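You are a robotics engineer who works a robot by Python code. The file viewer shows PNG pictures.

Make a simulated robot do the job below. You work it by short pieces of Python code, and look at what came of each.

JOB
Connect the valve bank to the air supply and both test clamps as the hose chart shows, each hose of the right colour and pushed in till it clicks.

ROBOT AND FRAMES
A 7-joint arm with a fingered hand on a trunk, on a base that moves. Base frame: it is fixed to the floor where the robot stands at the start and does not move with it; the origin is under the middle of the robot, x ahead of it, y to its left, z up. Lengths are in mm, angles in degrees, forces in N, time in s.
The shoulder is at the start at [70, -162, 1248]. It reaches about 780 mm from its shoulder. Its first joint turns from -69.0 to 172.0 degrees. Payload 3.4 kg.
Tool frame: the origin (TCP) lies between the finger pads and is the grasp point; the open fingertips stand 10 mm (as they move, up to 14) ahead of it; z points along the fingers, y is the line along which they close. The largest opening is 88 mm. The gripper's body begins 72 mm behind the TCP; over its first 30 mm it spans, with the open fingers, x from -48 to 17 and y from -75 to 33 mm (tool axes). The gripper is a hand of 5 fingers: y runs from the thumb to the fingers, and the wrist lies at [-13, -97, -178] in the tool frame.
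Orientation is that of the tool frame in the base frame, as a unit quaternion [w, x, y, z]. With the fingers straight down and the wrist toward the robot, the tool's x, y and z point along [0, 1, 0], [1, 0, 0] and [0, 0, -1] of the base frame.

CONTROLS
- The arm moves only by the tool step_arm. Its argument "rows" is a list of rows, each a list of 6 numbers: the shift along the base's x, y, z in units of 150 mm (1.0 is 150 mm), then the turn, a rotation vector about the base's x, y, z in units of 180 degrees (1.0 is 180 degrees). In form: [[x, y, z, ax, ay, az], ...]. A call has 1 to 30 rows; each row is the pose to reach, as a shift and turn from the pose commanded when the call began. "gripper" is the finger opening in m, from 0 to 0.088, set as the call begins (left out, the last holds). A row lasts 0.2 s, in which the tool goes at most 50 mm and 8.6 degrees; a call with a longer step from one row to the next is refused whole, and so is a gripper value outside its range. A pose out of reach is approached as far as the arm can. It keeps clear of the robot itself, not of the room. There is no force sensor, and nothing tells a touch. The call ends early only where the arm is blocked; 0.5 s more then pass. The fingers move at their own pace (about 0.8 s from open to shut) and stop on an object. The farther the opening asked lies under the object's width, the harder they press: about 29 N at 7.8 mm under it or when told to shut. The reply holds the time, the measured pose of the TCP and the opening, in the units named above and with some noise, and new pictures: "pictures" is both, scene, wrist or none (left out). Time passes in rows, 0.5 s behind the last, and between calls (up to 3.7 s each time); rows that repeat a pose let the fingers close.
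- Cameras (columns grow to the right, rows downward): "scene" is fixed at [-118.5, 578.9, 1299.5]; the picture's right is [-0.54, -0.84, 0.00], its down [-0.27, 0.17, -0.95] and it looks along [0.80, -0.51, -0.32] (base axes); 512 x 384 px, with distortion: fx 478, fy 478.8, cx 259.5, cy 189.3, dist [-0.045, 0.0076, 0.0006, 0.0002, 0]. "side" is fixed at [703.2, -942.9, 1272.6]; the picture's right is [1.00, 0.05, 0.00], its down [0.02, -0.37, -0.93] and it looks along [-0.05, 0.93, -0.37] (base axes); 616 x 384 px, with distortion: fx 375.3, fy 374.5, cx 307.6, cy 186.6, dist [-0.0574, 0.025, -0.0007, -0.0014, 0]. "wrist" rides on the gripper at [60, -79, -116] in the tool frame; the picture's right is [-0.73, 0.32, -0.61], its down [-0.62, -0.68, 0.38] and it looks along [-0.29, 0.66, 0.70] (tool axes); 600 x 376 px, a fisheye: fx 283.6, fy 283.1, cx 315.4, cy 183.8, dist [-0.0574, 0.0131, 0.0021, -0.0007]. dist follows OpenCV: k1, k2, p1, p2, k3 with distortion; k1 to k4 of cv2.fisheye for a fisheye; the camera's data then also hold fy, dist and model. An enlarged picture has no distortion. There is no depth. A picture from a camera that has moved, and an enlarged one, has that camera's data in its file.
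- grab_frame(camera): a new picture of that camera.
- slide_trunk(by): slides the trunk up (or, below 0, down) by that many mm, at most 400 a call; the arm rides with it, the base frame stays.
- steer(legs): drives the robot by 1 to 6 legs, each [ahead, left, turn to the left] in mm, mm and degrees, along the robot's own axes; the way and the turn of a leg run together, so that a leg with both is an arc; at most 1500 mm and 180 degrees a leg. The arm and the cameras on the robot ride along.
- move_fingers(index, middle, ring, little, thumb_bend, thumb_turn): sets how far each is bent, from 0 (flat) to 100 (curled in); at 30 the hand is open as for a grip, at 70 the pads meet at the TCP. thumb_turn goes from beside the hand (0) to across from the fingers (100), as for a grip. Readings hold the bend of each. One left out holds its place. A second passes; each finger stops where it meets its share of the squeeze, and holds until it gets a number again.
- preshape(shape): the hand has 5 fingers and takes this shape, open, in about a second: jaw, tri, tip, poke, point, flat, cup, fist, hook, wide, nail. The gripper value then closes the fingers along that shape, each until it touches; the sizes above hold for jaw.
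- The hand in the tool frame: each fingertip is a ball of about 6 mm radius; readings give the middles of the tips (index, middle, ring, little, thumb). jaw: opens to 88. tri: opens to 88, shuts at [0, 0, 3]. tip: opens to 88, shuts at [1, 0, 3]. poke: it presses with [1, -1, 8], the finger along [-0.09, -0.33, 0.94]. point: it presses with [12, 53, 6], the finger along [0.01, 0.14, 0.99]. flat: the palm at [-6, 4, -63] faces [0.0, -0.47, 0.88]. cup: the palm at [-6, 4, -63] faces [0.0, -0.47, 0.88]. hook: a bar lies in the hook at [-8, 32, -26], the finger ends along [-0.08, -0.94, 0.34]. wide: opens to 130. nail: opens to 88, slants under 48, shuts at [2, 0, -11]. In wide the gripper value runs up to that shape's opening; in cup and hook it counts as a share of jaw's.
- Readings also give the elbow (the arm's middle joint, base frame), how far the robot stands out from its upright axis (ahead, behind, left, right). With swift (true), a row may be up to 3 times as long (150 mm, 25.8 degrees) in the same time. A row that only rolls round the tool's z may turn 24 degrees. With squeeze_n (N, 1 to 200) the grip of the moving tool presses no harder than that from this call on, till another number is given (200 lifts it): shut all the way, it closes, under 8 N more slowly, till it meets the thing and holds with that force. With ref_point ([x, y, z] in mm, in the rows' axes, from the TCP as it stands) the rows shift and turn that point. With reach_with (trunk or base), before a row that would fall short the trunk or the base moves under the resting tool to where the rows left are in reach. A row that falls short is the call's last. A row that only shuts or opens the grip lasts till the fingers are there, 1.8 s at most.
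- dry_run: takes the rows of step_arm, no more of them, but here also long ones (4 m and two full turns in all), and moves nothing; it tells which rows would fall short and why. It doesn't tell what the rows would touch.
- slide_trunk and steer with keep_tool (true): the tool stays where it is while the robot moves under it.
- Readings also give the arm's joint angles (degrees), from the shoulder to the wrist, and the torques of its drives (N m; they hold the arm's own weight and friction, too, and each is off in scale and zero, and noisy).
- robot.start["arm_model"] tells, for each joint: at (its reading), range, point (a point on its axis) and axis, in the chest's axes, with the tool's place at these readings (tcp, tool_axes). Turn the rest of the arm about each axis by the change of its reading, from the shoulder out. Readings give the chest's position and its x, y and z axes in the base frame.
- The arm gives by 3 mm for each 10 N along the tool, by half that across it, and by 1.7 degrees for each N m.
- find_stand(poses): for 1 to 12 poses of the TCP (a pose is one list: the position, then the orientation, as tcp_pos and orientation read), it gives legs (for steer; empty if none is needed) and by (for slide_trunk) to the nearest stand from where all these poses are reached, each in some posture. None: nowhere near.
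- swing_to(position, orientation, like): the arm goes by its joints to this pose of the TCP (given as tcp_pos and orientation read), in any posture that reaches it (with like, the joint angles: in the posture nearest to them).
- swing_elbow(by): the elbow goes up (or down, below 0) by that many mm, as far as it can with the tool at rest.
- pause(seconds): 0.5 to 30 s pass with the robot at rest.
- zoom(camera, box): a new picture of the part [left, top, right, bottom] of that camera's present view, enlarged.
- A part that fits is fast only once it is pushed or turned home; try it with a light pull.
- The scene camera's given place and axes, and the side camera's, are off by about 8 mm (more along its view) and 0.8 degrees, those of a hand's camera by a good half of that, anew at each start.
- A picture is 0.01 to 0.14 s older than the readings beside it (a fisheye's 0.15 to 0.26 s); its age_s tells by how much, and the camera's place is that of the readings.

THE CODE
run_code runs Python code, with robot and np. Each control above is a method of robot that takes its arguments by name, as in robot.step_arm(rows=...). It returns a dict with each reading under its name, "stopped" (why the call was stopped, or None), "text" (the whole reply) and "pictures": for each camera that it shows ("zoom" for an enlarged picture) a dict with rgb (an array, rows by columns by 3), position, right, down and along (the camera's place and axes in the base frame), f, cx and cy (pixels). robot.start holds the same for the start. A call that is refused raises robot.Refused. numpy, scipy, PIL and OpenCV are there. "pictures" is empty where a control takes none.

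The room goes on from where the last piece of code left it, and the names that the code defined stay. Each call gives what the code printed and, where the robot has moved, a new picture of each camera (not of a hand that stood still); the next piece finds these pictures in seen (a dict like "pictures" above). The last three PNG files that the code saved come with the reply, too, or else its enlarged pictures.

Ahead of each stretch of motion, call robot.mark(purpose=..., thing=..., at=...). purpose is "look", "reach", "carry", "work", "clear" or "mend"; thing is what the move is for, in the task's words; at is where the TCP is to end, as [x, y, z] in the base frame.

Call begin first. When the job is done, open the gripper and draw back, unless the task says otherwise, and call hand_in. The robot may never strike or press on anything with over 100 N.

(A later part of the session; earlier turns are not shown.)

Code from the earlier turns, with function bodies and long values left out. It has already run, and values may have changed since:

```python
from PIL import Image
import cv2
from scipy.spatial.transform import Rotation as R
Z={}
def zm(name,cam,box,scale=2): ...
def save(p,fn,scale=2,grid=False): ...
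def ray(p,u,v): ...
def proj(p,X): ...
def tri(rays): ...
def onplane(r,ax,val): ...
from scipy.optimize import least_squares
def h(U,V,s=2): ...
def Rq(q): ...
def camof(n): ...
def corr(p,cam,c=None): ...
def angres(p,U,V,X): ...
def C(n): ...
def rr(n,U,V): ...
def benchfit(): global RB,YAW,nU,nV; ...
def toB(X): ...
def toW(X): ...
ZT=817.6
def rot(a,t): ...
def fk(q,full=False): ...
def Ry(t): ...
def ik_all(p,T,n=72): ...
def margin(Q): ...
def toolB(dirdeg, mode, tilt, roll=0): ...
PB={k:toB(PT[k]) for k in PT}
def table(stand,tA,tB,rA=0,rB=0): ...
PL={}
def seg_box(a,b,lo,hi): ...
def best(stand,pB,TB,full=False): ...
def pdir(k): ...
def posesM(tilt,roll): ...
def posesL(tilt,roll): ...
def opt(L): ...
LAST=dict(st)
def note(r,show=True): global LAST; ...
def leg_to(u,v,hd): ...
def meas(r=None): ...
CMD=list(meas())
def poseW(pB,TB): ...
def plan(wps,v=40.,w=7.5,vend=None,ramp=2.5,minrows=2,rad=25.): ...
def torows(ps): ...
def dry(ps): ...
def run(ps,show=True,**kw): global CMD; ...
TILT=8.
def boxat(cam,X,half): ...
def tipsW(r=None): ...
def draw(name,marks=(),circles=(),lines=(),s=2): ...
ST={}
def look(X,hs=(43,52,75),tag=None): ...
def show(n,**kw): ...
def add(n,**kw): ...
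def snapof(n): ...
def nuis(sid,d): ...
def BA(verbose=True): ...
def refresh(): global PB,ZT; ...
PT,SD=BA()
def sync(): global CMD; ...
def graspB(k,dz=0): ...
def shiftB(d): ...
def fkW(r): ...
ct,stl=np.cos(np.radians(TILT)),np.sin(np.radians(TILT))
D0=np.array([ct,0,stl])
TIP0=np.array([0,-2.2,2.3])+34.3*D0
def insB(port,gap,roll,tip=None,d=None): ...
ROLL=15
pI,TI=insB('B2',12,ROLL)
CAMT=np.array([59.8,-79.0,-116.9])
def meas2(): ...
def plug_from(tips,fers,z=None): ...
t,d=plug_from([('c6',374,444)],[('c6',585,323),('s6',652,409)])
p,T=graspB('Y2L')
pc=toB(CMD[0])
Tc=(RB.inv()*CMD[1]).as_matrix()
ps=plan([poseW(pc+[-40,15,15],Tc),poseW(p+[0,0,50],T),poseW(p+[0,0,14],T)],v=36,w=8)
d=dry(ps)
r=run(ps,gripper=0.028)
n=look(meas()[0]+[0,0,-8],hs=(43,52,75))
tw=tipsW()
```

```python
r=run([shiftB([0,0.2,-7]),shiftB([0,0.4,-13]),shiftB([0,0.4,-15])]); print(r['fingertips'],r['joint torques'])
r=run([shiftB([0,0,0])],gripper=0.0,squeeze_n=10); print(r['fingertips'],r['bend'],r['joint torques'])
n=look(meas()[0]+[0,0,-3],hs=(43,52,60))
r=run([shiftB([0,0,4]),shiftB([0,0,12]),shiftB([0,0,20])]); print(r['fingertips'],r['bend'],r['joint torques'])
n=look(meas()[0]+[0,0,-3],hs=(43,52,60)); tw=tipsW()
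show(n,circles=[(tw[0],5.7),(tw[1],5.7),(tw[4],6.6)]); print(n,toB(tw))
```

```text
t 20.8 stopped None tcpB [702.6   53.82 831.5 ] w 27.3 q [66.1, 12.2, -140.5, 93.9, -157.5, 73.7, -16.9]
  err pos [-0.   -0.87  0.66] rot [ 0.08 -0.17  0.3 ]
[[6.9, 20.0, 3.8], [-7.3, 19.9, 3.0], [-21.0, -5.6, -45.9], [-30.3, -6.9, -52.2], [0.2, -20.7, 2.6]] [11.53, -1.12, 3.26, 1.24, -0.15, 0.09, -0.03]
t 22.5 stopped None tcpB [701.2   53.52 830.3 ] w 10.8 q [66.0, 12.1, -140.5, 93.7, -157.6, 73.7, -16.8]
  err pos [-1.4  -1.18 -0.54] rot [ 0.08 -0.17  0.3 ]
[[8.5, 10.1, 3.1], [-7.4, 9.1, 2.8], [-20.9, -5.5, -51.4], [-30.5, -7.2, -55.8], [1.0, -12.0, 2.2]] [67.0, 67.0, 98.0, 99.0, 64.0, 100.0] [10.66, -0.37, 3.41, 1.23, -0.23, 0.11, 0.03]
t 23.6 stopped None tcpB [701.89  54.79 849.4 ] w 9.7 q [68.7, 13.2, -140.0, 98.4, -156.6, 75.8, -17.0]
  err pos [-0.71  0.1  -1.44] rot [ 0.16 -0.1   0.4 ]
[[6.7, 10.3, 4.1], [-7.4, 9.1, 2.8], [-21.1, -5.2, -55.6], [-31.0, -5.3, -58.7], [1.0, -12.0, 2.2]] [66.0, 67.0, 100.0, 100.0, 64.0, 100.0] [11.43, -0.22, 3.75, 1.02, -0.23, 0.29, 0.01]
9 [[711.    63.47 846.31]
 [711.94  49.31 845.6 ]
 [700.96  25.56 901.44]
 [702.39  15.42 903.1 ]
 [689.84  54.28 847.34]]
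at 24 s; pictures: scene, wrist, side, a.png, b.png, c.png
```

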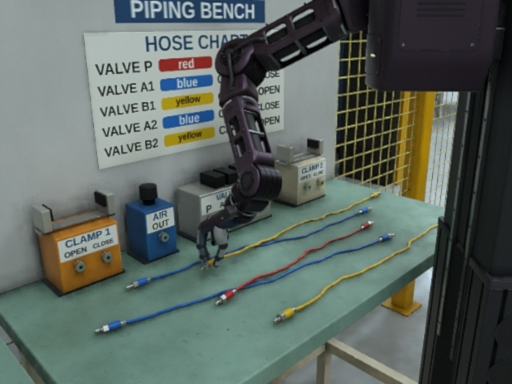

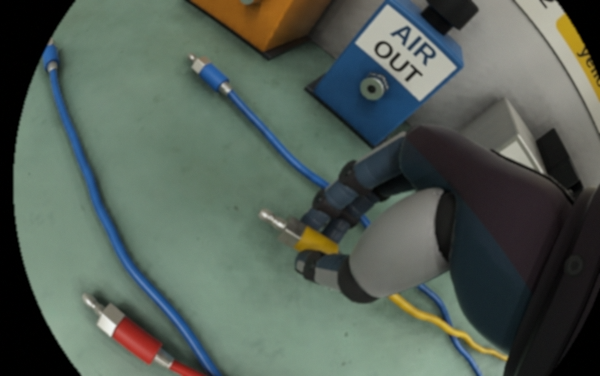

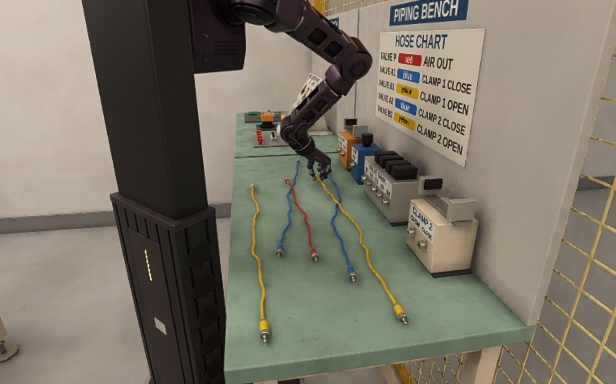

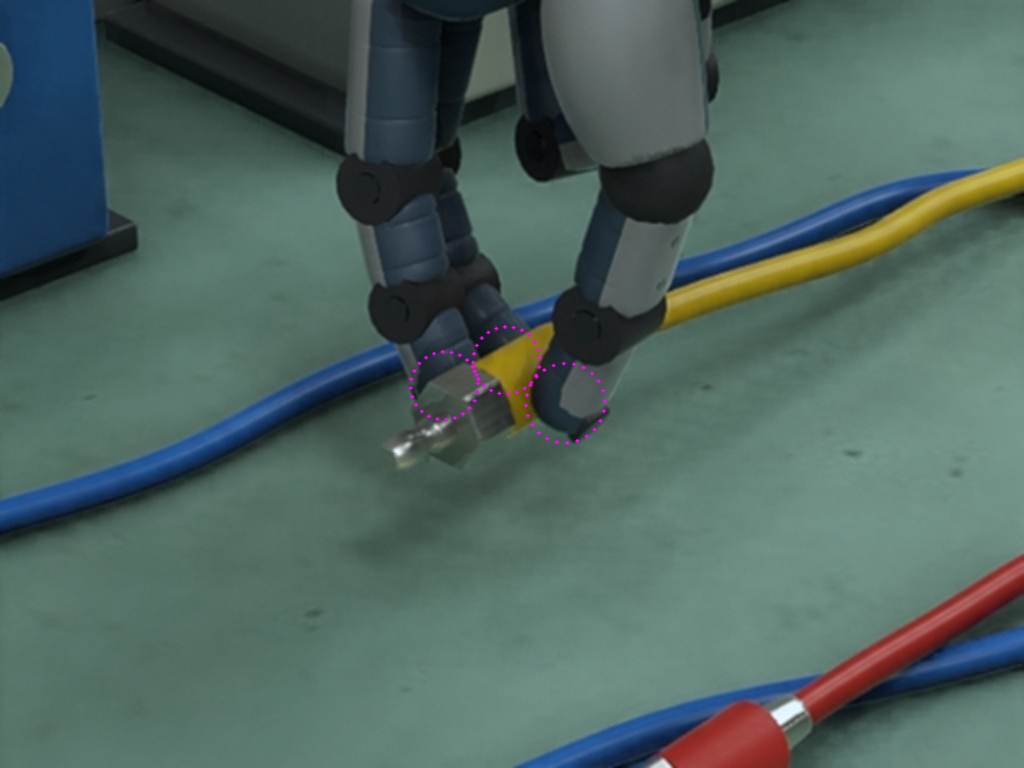

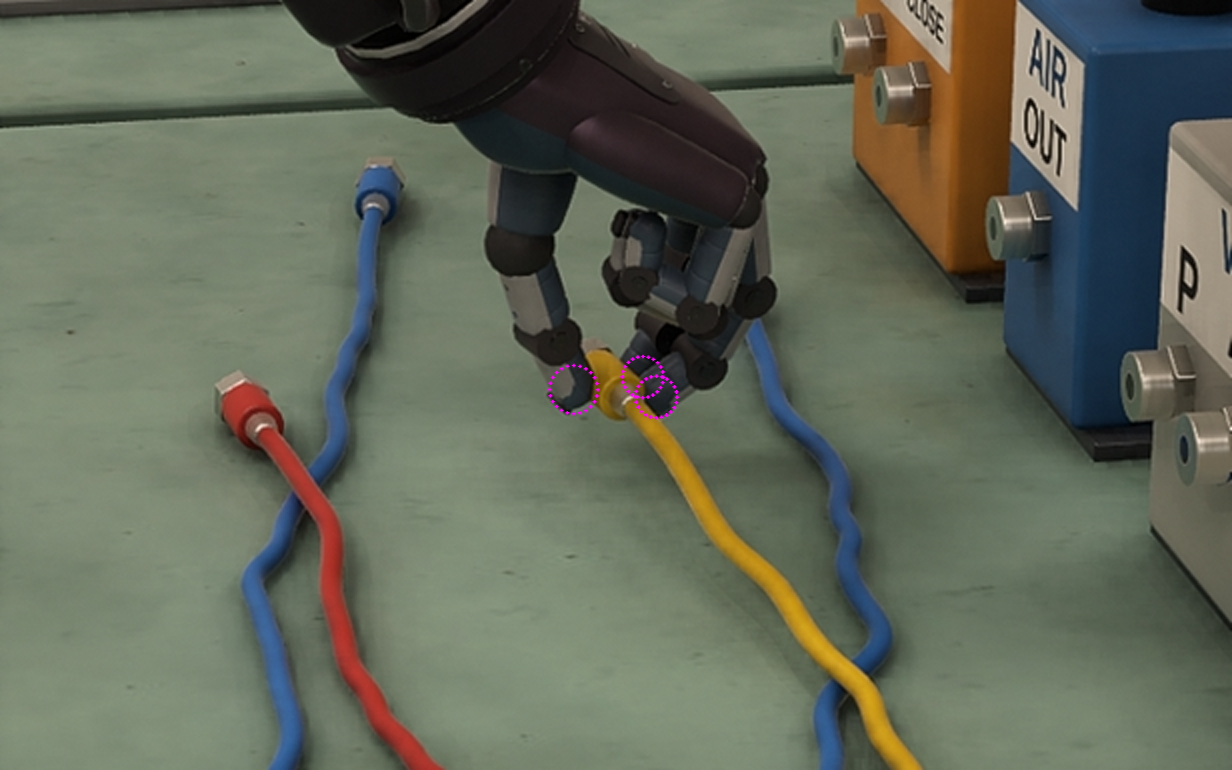

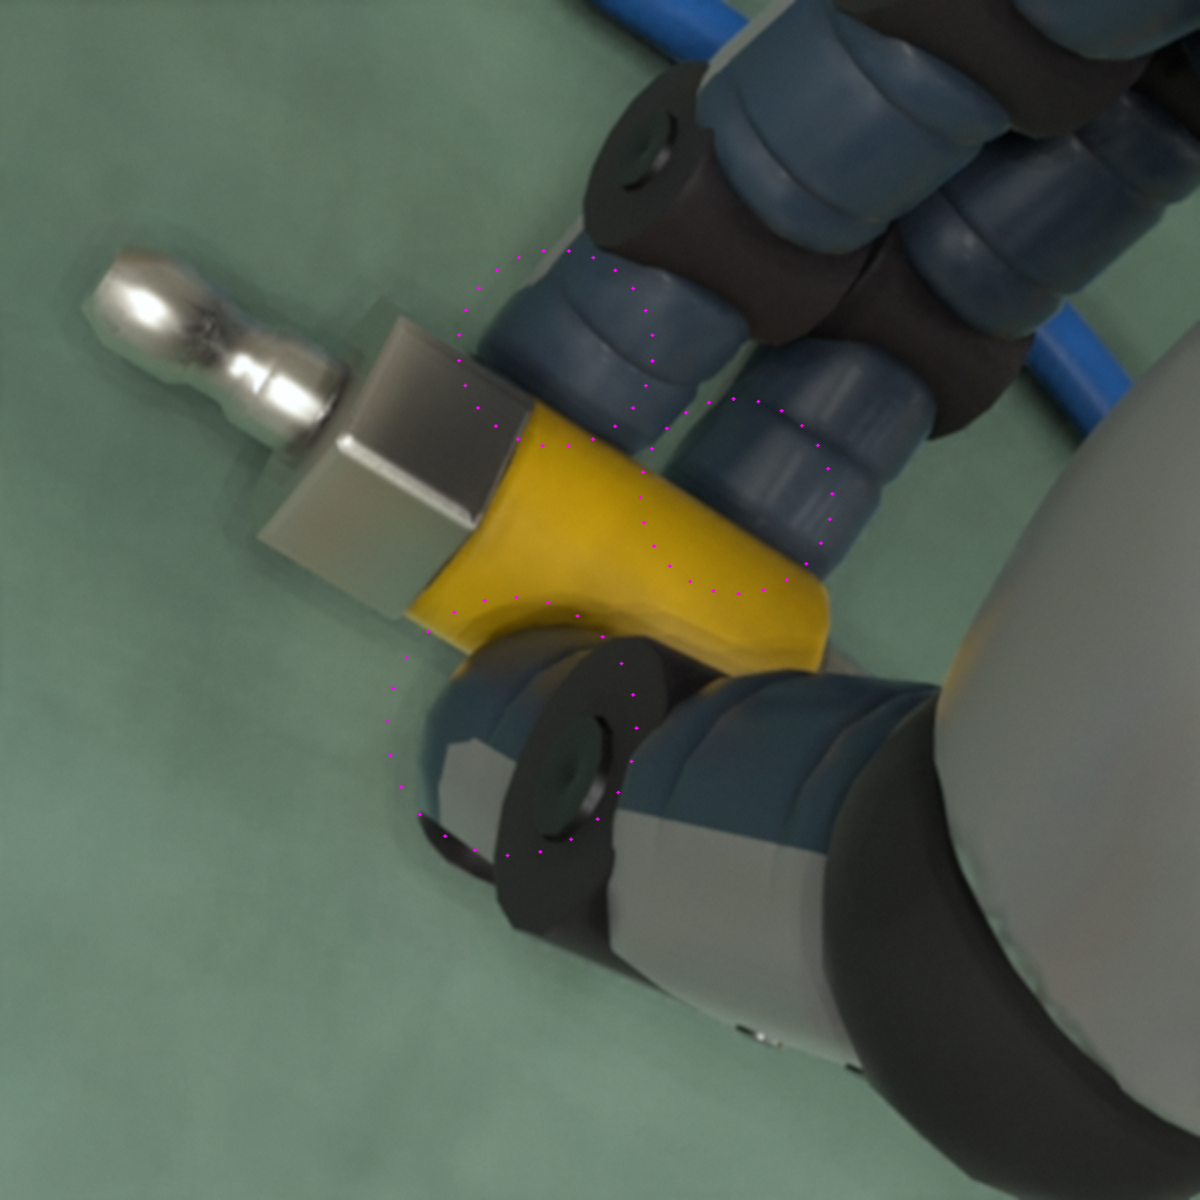

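```python
def rewarp(src,dst):
    # picture src resampled into the pixel grid of dst (same camera axes)
    a,b=Z[src],Z[dst]; k=b['f']/a['f']
    M=np.array([[k,0,b['cx']-k*a['cx']],[0,k,b['cy']-k*a['cy']]])
    return cv2.warpAffine(a['rgb'],M,b['rgb'].shape[1::-1],flags=cv2.INTER_CUBIC)
Image.fromarray(np.concatenate([rewarp('w4','w9'),rewarp('w8','w9'),Z['w9']['rgb']],1)).save('a.png')
Image.fromarray(np.concatenate([cv2.resize(Z[k]['rgb'][110:260,230:400],None,fx=3.5,fy=3.5,interpolation=cv2.INTER_CUBIC) for k in ('s4','s8','s9')],1)).save('b.png')
RS=7.4
def fitplug(pts,sil=(),init=None,verbose=True,wshift=None,prior=None):
    """pts: (picture,U,V,s) s mm behind the tip on the axis; sil: (picture,U,V) on the sleeve's outline. Bench frame."""
    t0,d0=init
    def un(x):
        a,b=np.radians(x[3:5]); return x[:3],np.array([np.cos(a)*np.cos(b),np.sin(a)*np.cos(b),np.sin(b)])
    def rb(n,U,V,x):
        o,d=rr(n,U,V); o=toB(o); d=toB(d)
        if n[0]=='w': o=o+x[5:8]
        return o,d
    def res(x):
        t,d=un(x); r=[]
        for n,U,V,s in pts:
            o,e=rb(n,U,V,x); X=PB[s] if isinstance(s,str) else t-s*d
            r+=list(np.cross(X-o,e)/(0.25 if n[0]=='w' else 0.35))
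        for n,U,V in sil:
            o,e=rb(n,U,V,x); m=np.cross(e,d); r.append((abs((t-o)@m)/np.linalg.norm(m)-RS)/(0.2 if n[0]=='w' else 0.35))
        r+=list(x[5:8]/1.3)
        r+=list((d-d0)/0.25)
        return np.array(r)
    x0=np.concatenate([t0,np.degrees([np.arctan2(d0[1],d0[0]),np.arcsin(d0[2])]),np.zeros(3)])
    s=least_squares(res,x0); t,d=un(s.x); sd=np.sqrt(np.diag(np.linalg.inv(s.jac.T@s.jac)))
    if verbose: print('tip',t,'yaw,pitch',s.x[3:5],'wshift',s.x[5:],'sd',sd[:5],'maxres',np.abs(s.fun).max().round(1))
    return t,d,s.x[5:]
def plugwire(t,d):
    t=toW(t);d=toW(d); a=np.cross(d,[0,0,1.]);a/=np.linalg.norm(a);b=np.cross(d,a); L=[]
    for s,rad in ((0,2),(14,7.9),(22.5,RS),(43,RS),(52,3.5)):
        c=[t-s*d+rad*(a*np.cos(u)+b*np.sin(u)) for u in np.linspace(0,2*np.pi,17)]; L+=list(zip(c[:-1],c[1:]))
    return L
def guess():
    p,q=meas2(); return toB(p+q.apply(TIP0)),toB(q.apply(D0))
t,d,ws=fitplug([('c9',391,453,0),('w9',100,281,0),('s9',628,404,52),('c9',447,427,14)],[('w9',545,405),('w9',820,581),('w9',410,616),('w9',465,652)],guess())
Tm=(RB.inv()*CMD[1]); print('tip in tool',Tm.inv().apply(t-toB(CMD[0])),'dir in tool',Tm.inv().apply(d),'nominal',TIP0,D0)
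Image.fromarray(draw('c9',lines=plugwire(t,d))).save('c.png')
```

```text
tip [693.69  88.14 848.64] yaw,pitch [99.11  0.17] wshift [-2.14  1.96  3.22] sd [0.84 0.59 0.73 0.98 1.22] maxres 3.0
tip in tool [33.74 -4.02  6.97] dir in tool [ 0.99 -0.02  0.14] nominal [33.97 -2.2   7.07] [0.99 0.   0.14]
at 24 s; pictures: a.png, b.png, c.png
```

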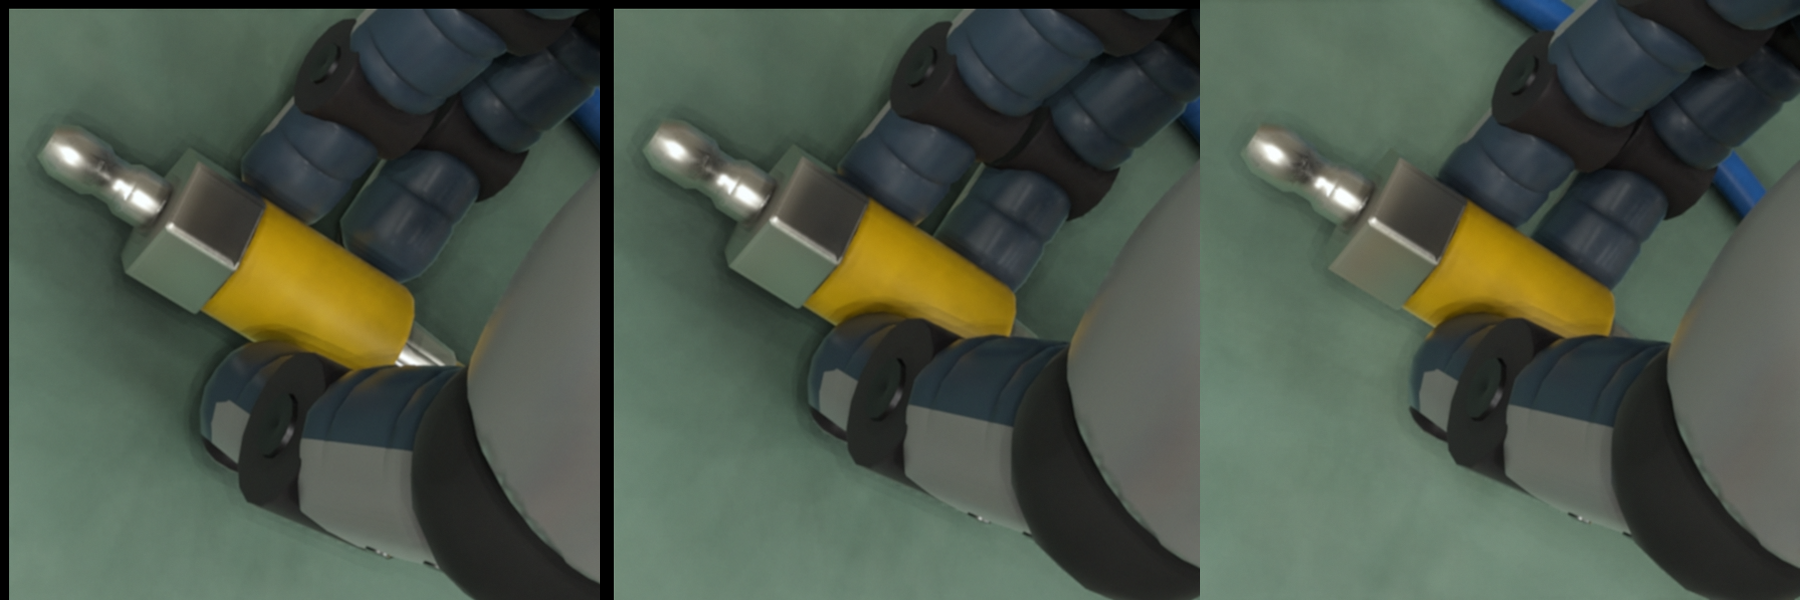

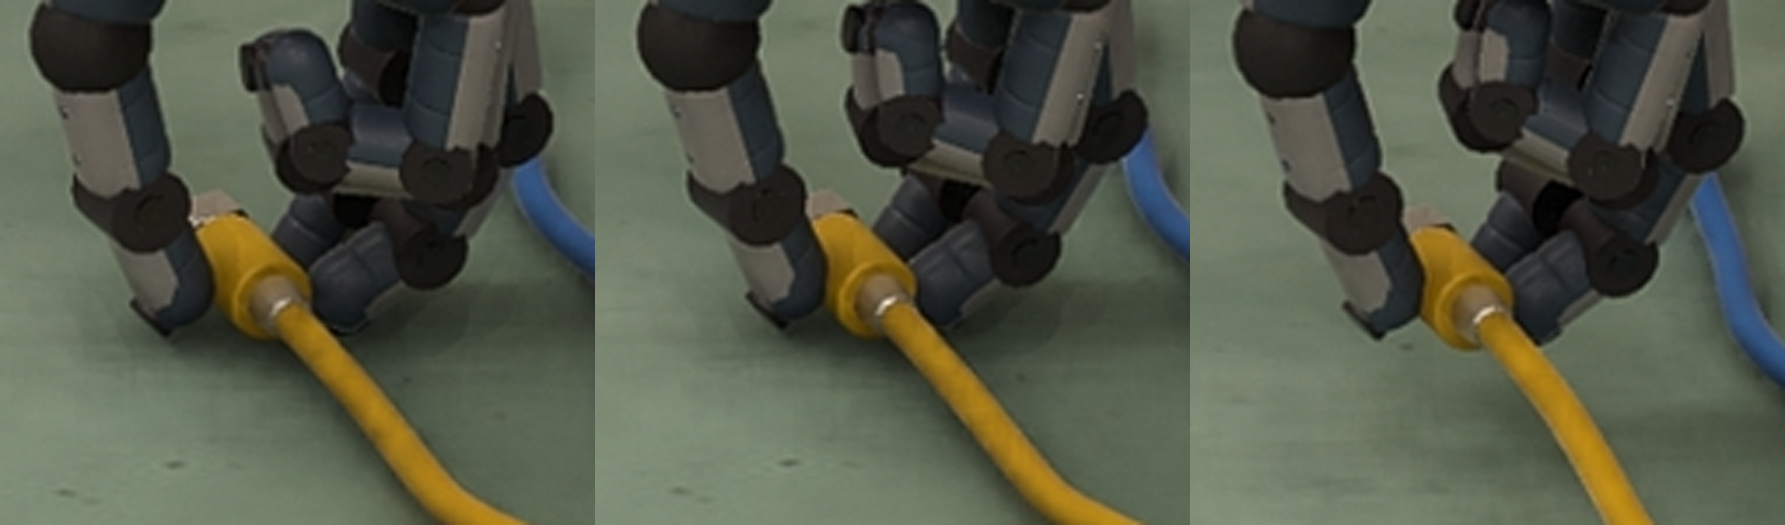

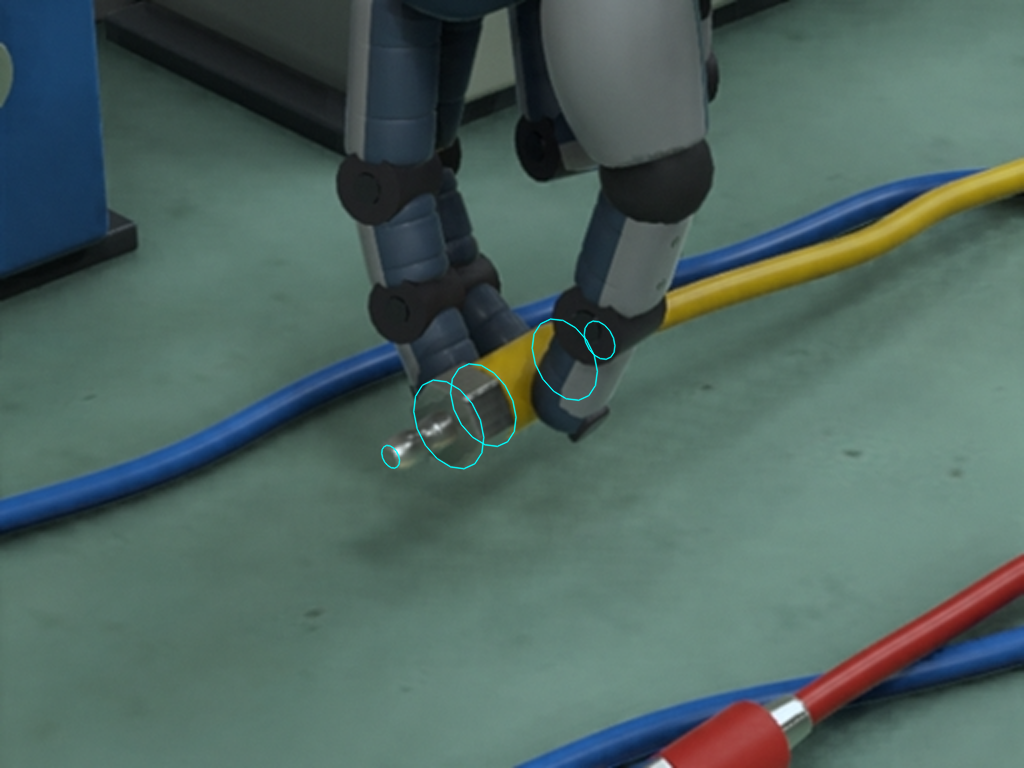

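```python
RS=7.0
t,d,ws=fitplug([('c9',391,453,0),('w9',100,281,0),('s9',628,404,52),('c9',447,427,14)],[('w9',545,405),('w9',820,581),('w9',410,616),('w9',465,652)],guess())
def TB(): return (RB.inv()*CMD[1]).as_matrix()
def pB(): return toB(CMD[0])
TIP0=np.array([33.7,-3.0,7.0])
pI,TI=insB('B2',10,ROLL)
robot.mark(purpose='carry',thing='yellow hose plug to valve B2',at=[float(x) for x in toW(insB('B2',-14,ROLL)[0])])
ps=plan([poseW(pB()+[0,0,40],TB()),poseW(pI+[-35,0,12],TI),poseW(pI,TI)],v=28,w=7)
d=dry(ps)
r=run(ps); print(r['fingertips'],toB(np.array(r['elbow'])))
n=look(PT['B2']-nU*22,hs=(43,52,75)); show(n,marks=[PT['B2']]); print(n)
```

```text
tip [693.01  88.52 849.13] yaw,pitch [99.9   0.83] wshift [-1.21  2.33  1.32] sd [0.83 0.58 0.72 0.98 1.22] maxres 1.8
dry 19 every row is in reach
fingertips at the last pose, as now bent (base frame): [[812.0, -61.0, 872.0], [798.0, -64.0, 871.0], [777.0, -69.0, 928.0], [766.0, -71.0, 931.0], [801.0, -42.0, 879.0]]
t 28.5 stopped None tcpB [ 770.84 -227.47  878.6 ] w 9.6 q [65.1, 62.7, -128.5, 114.5, -132.6, 68.7, 30.2]
  err pos [-1.3  -0.05  0.96] rot [-0.13 -0.07  0.15]
[[7.0, 8.9, 3.9], [-7.4, 9.1, 2.8], [-21.2, -3.6, -55.3], [-31.0, -5.3, -58.7], [-0.1, -11.5, 1.8]] [ 800.21 -336.2  1272.8 ]
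10
at 30 s; pictures: scene, wrist, side, a.png, b.png, c.png
```

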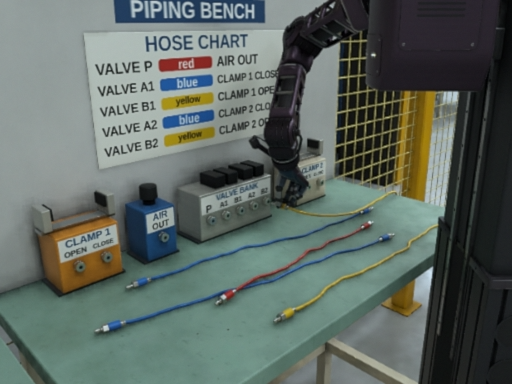

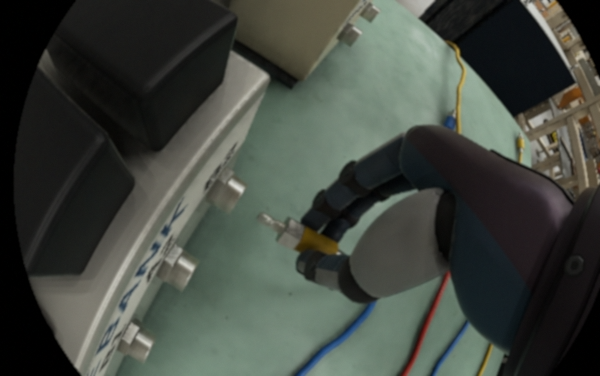

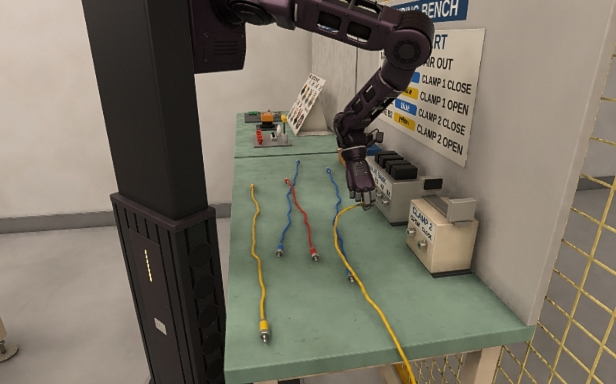

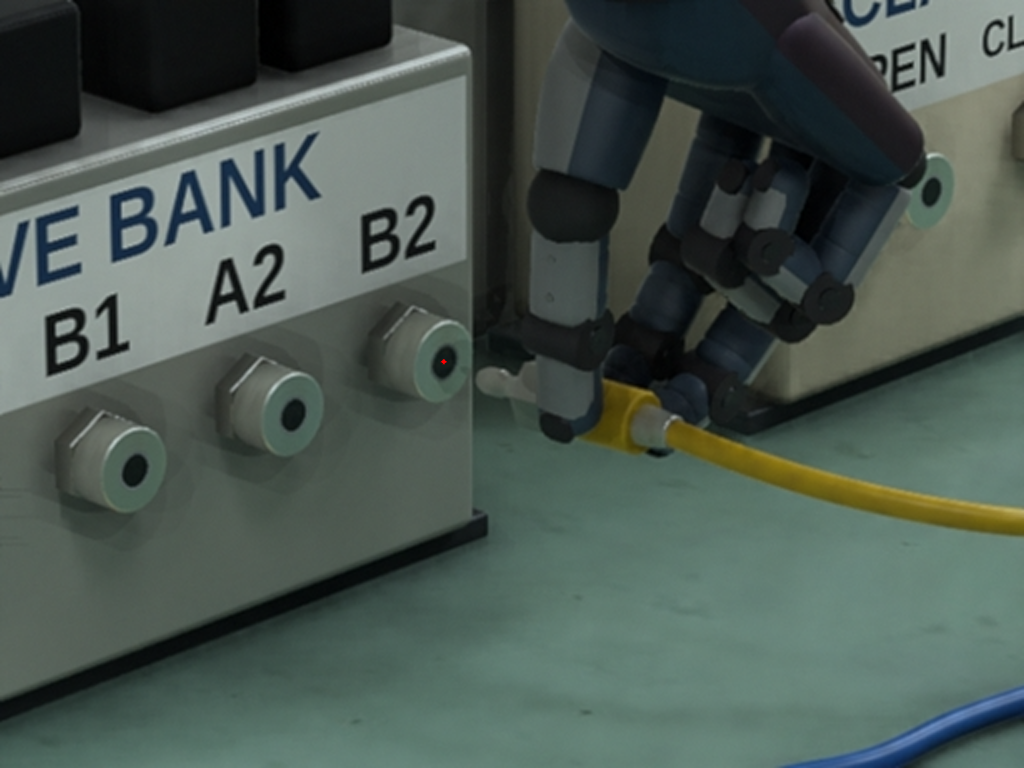

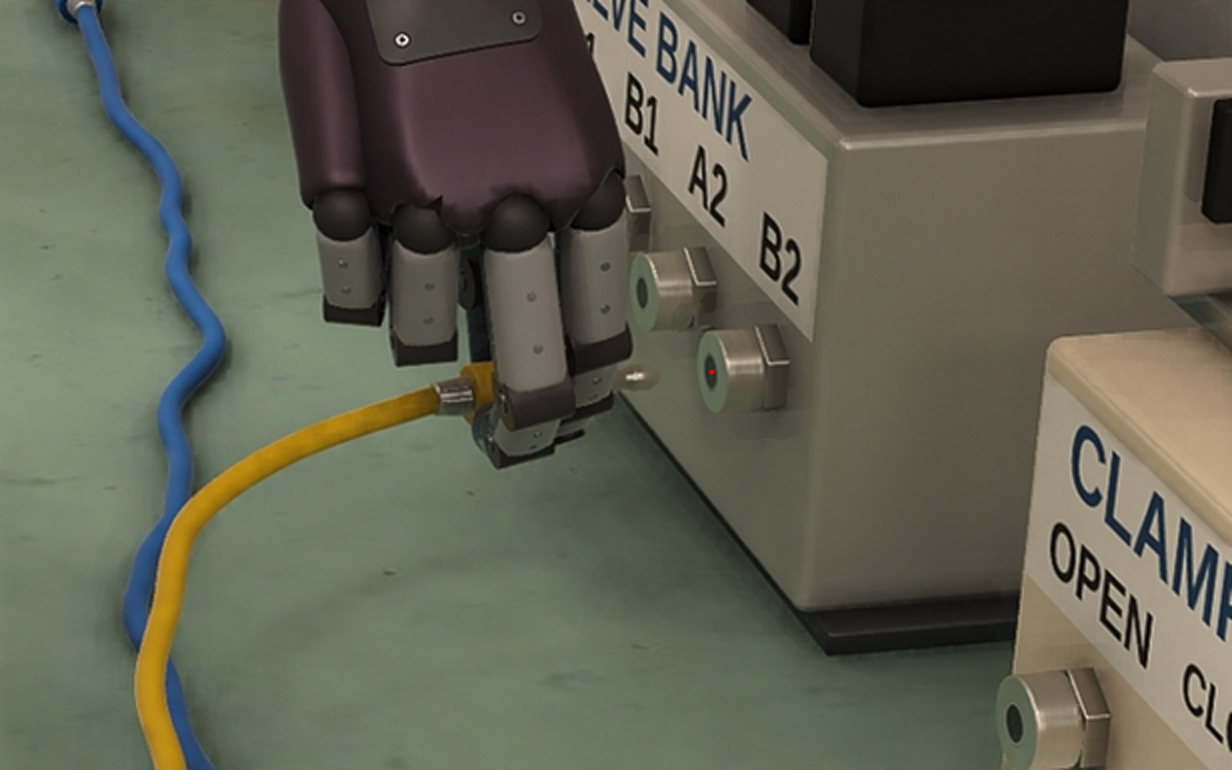

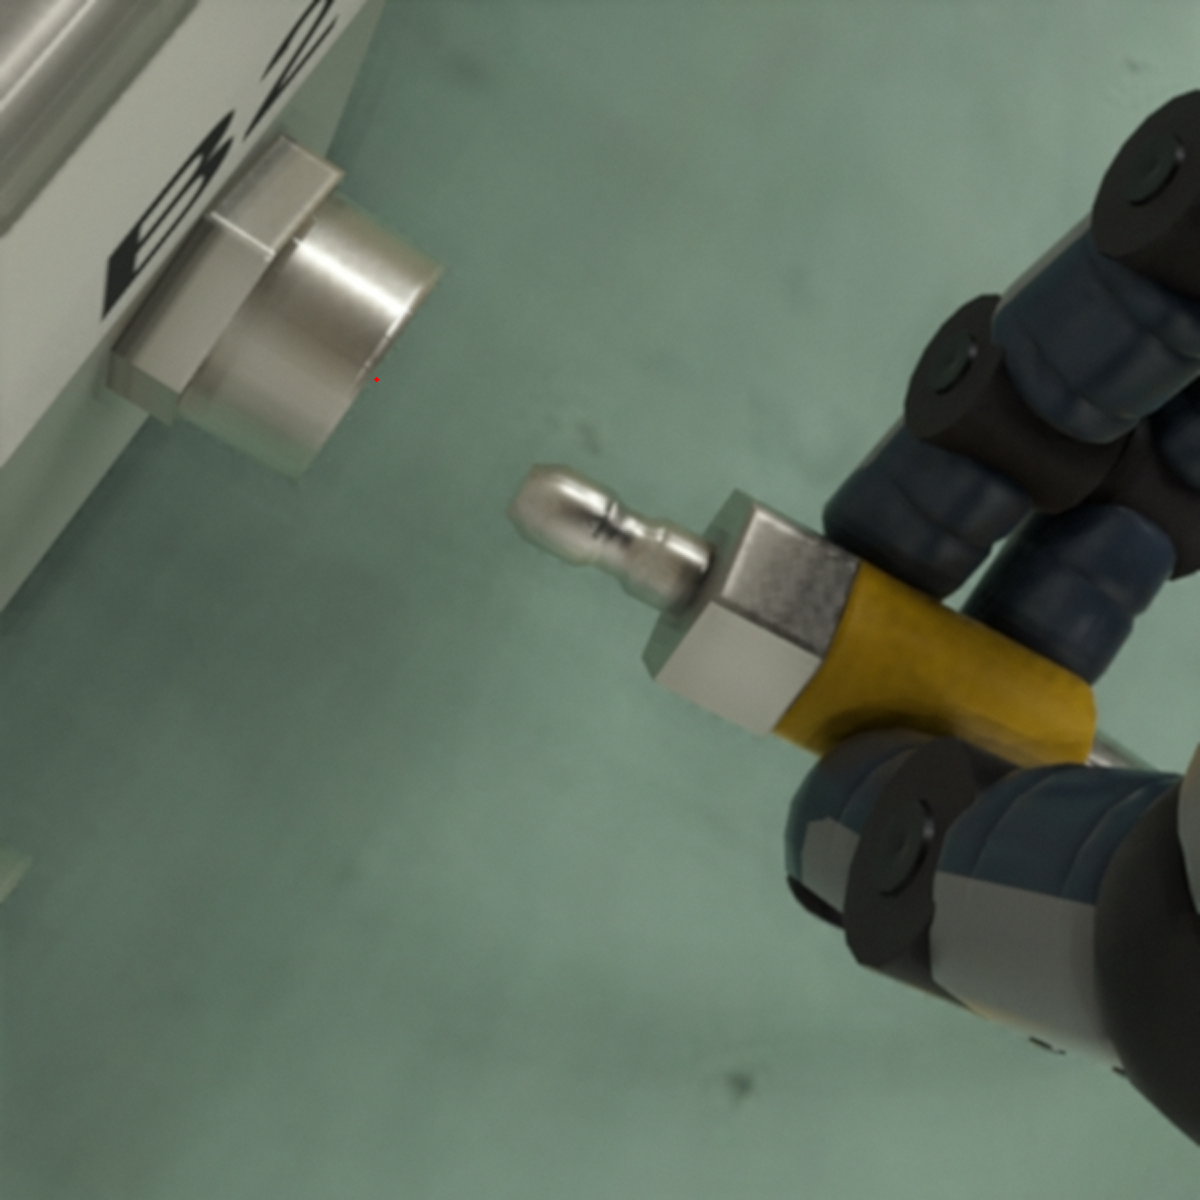

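```python
save(zm('s_edge','side',[300,250,514,384]),'a.png')
save(zm('c_edge','scene',[290,160,450,280]),'b.png')
t,d,ws=fitplug([('c10',479,377,0),('w10',524,488,0),('s10',658,377,0),('s10',438,398,52),('c10',670,432,52),('w10',370,376,'B2')],[('w10',866,563),('w10',1088,683),('w10',780,737),('w10',818,756)],guess())
print(t-PB['B2'])
Tm=(RB.inv()*CMD[1]); print('tip in tool',Tm.inv().apply(t-toB(CMD[0])),'dir in tool',Tm.inv().apply(d))
Image.fromarray(draw('c10',lines=plugwire(t,d))).save('c.png')
```

```text
tip [ 804.65 -223.16  875.74] yaw,pitch [ 4.24 -0.35] wshift [0.06 0.09 0.11] sd [0.18 0.25 0.26 0.36 0.41] maxres 2.1
[-11.83   0.78  -0.51]
tip in tool [31.79 -3.62  7.43] dir in tool [ 0.98 -0.07  0.16]
at 33 s; pictures: a.png, b.png, c.png
```

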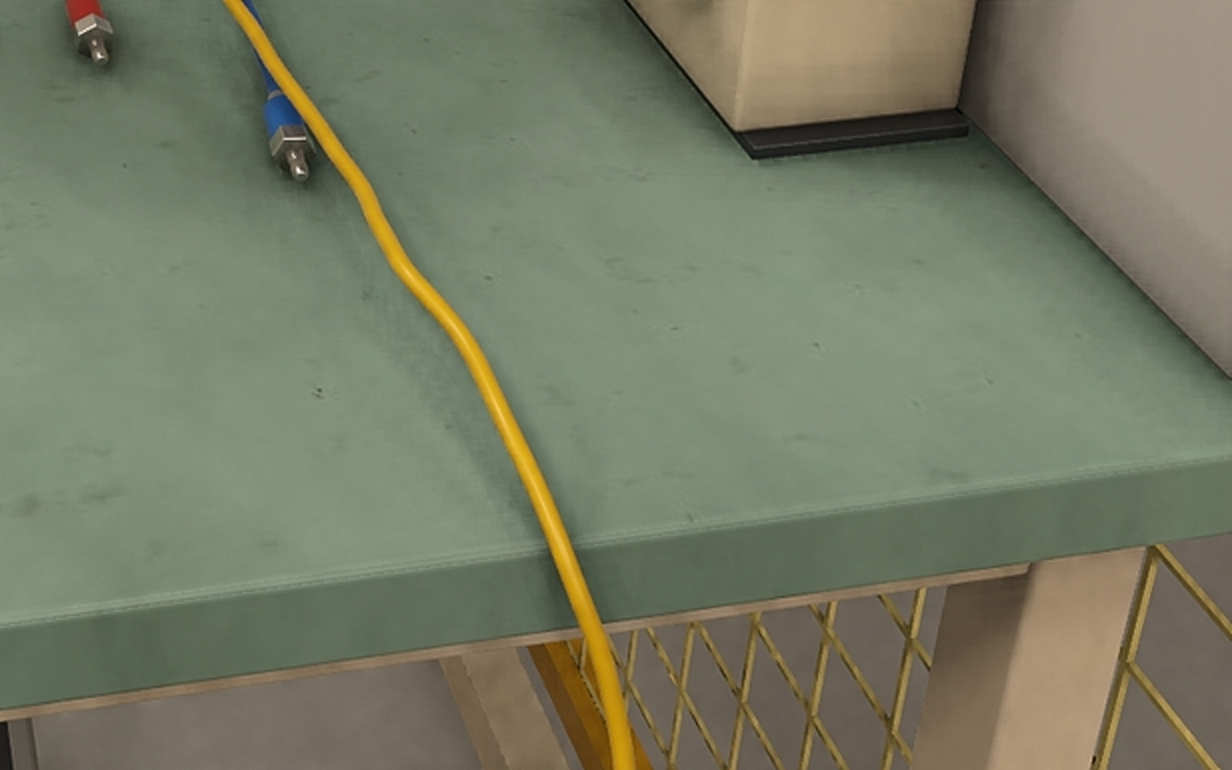

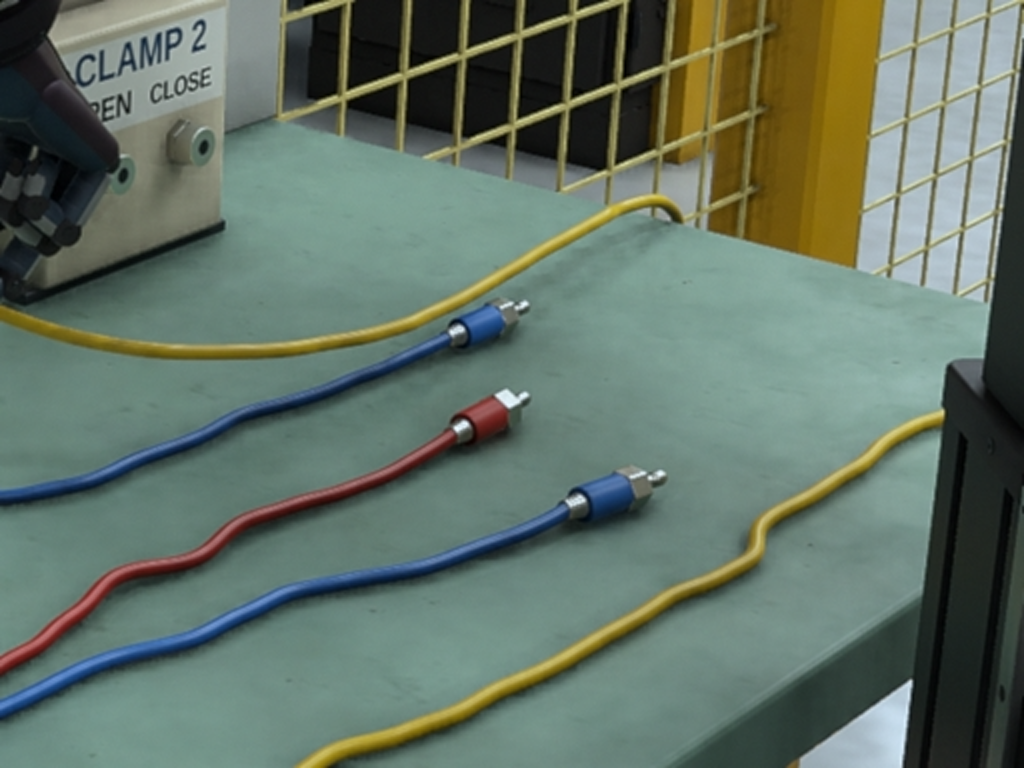

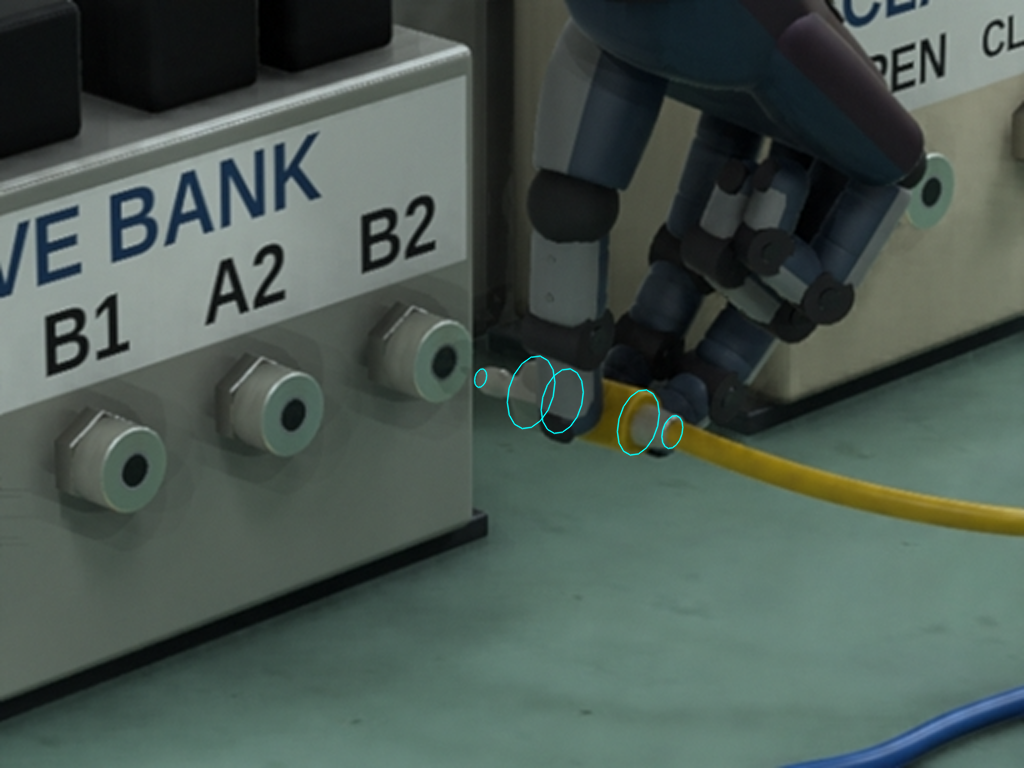

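```python
robot.mark(purpose='mend',thing='yellow hose, draw its far end back onto the bench on the way to Clamp 1 OPEN',at=[float(x) for x in toW([745,20,890])])
ps=plan([poseW(pB()+[-22,30,8],TB()),poseW(np.array([745,-75,890]),TB())],v=22,w=7)
r=run(ps); print(r['fingertips'])
save(zm('s_edge','side',[300,250,514,384]),'a.png')
save(zm('c_edge','scene',[320,160,440,250]),'b.png')
```

```text
t 35.2 stopped None tcpB [743.96 -74.61 889.9 ] w 7.7 q [71.4, 36.9, -125.3, 105.9, -114.8, 74.9, 38.0]
  err pos [-1.04  0.39 -0.1 ] rot [-0.26 -0.07  0.25]
[[6.7, 8.3, 3.1], [-7.7, 10.4, 4.0], [-21.2, -3.6, -55.3], [-31.0, -5.3, -58.7], [0.3, -12.7, 2.7]]
at 36 s; pictures: scene, wrist, side, a.png, b.png
```

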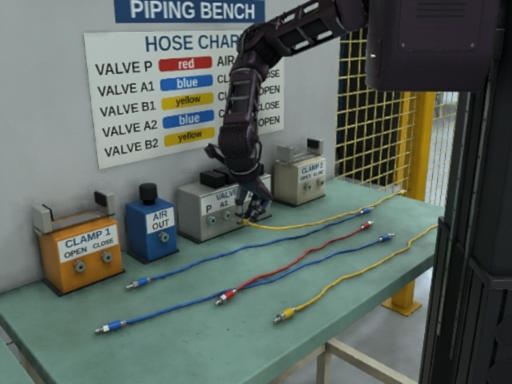

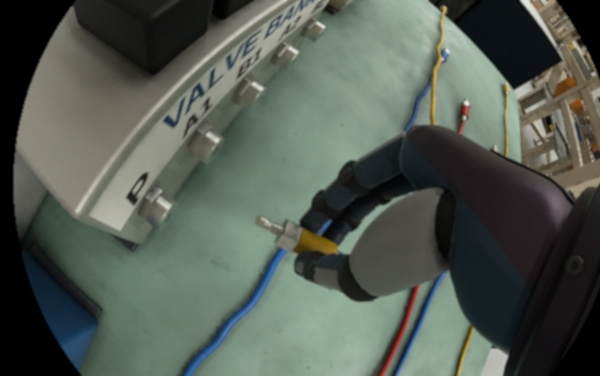

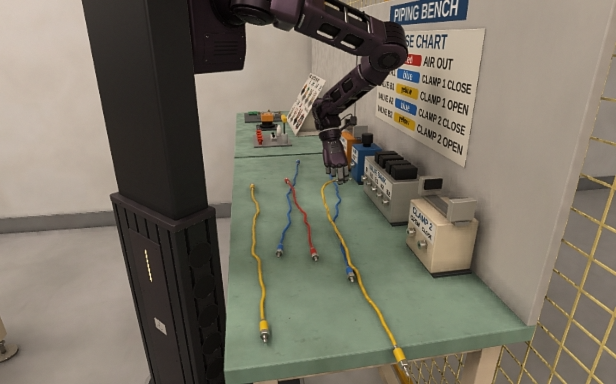

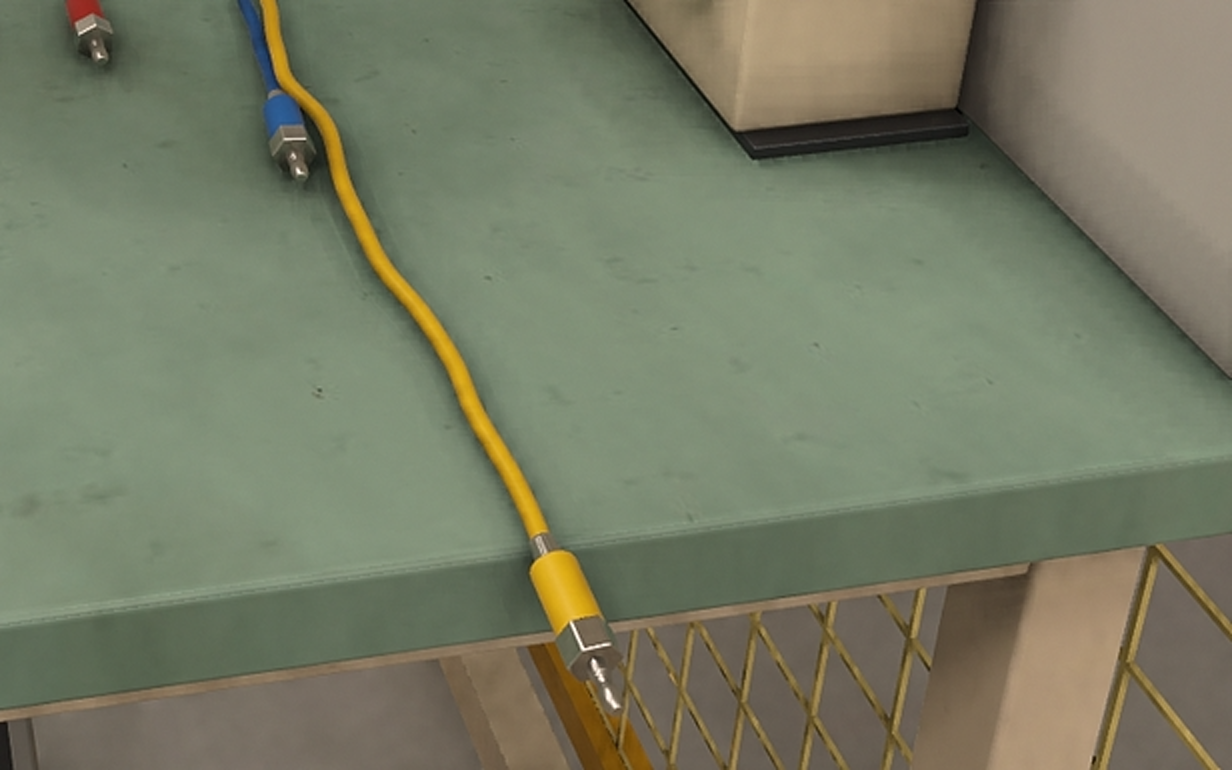

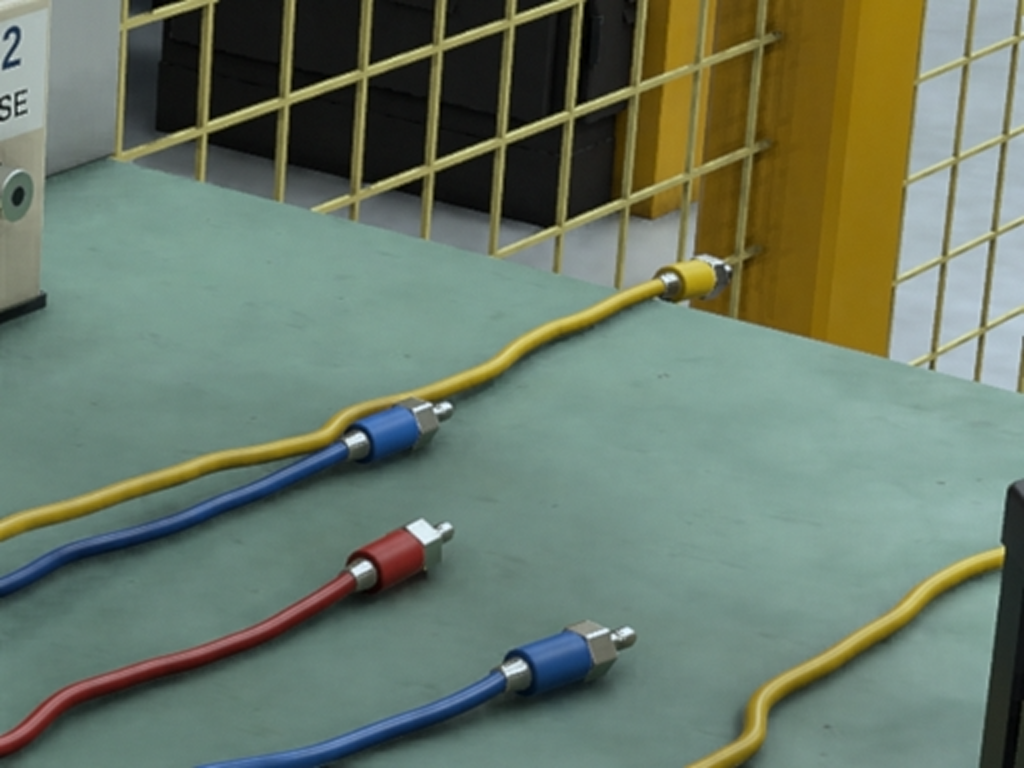

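```python
n=look(meas()[0]-nU*20,hs=(43,52,75)); show(n)
save(zm('s_edge','side',[350,320,452,384]),'c.png')
print(n)
```

```text
11
at 36 s; pictures: a.png, b.png, c.png
```

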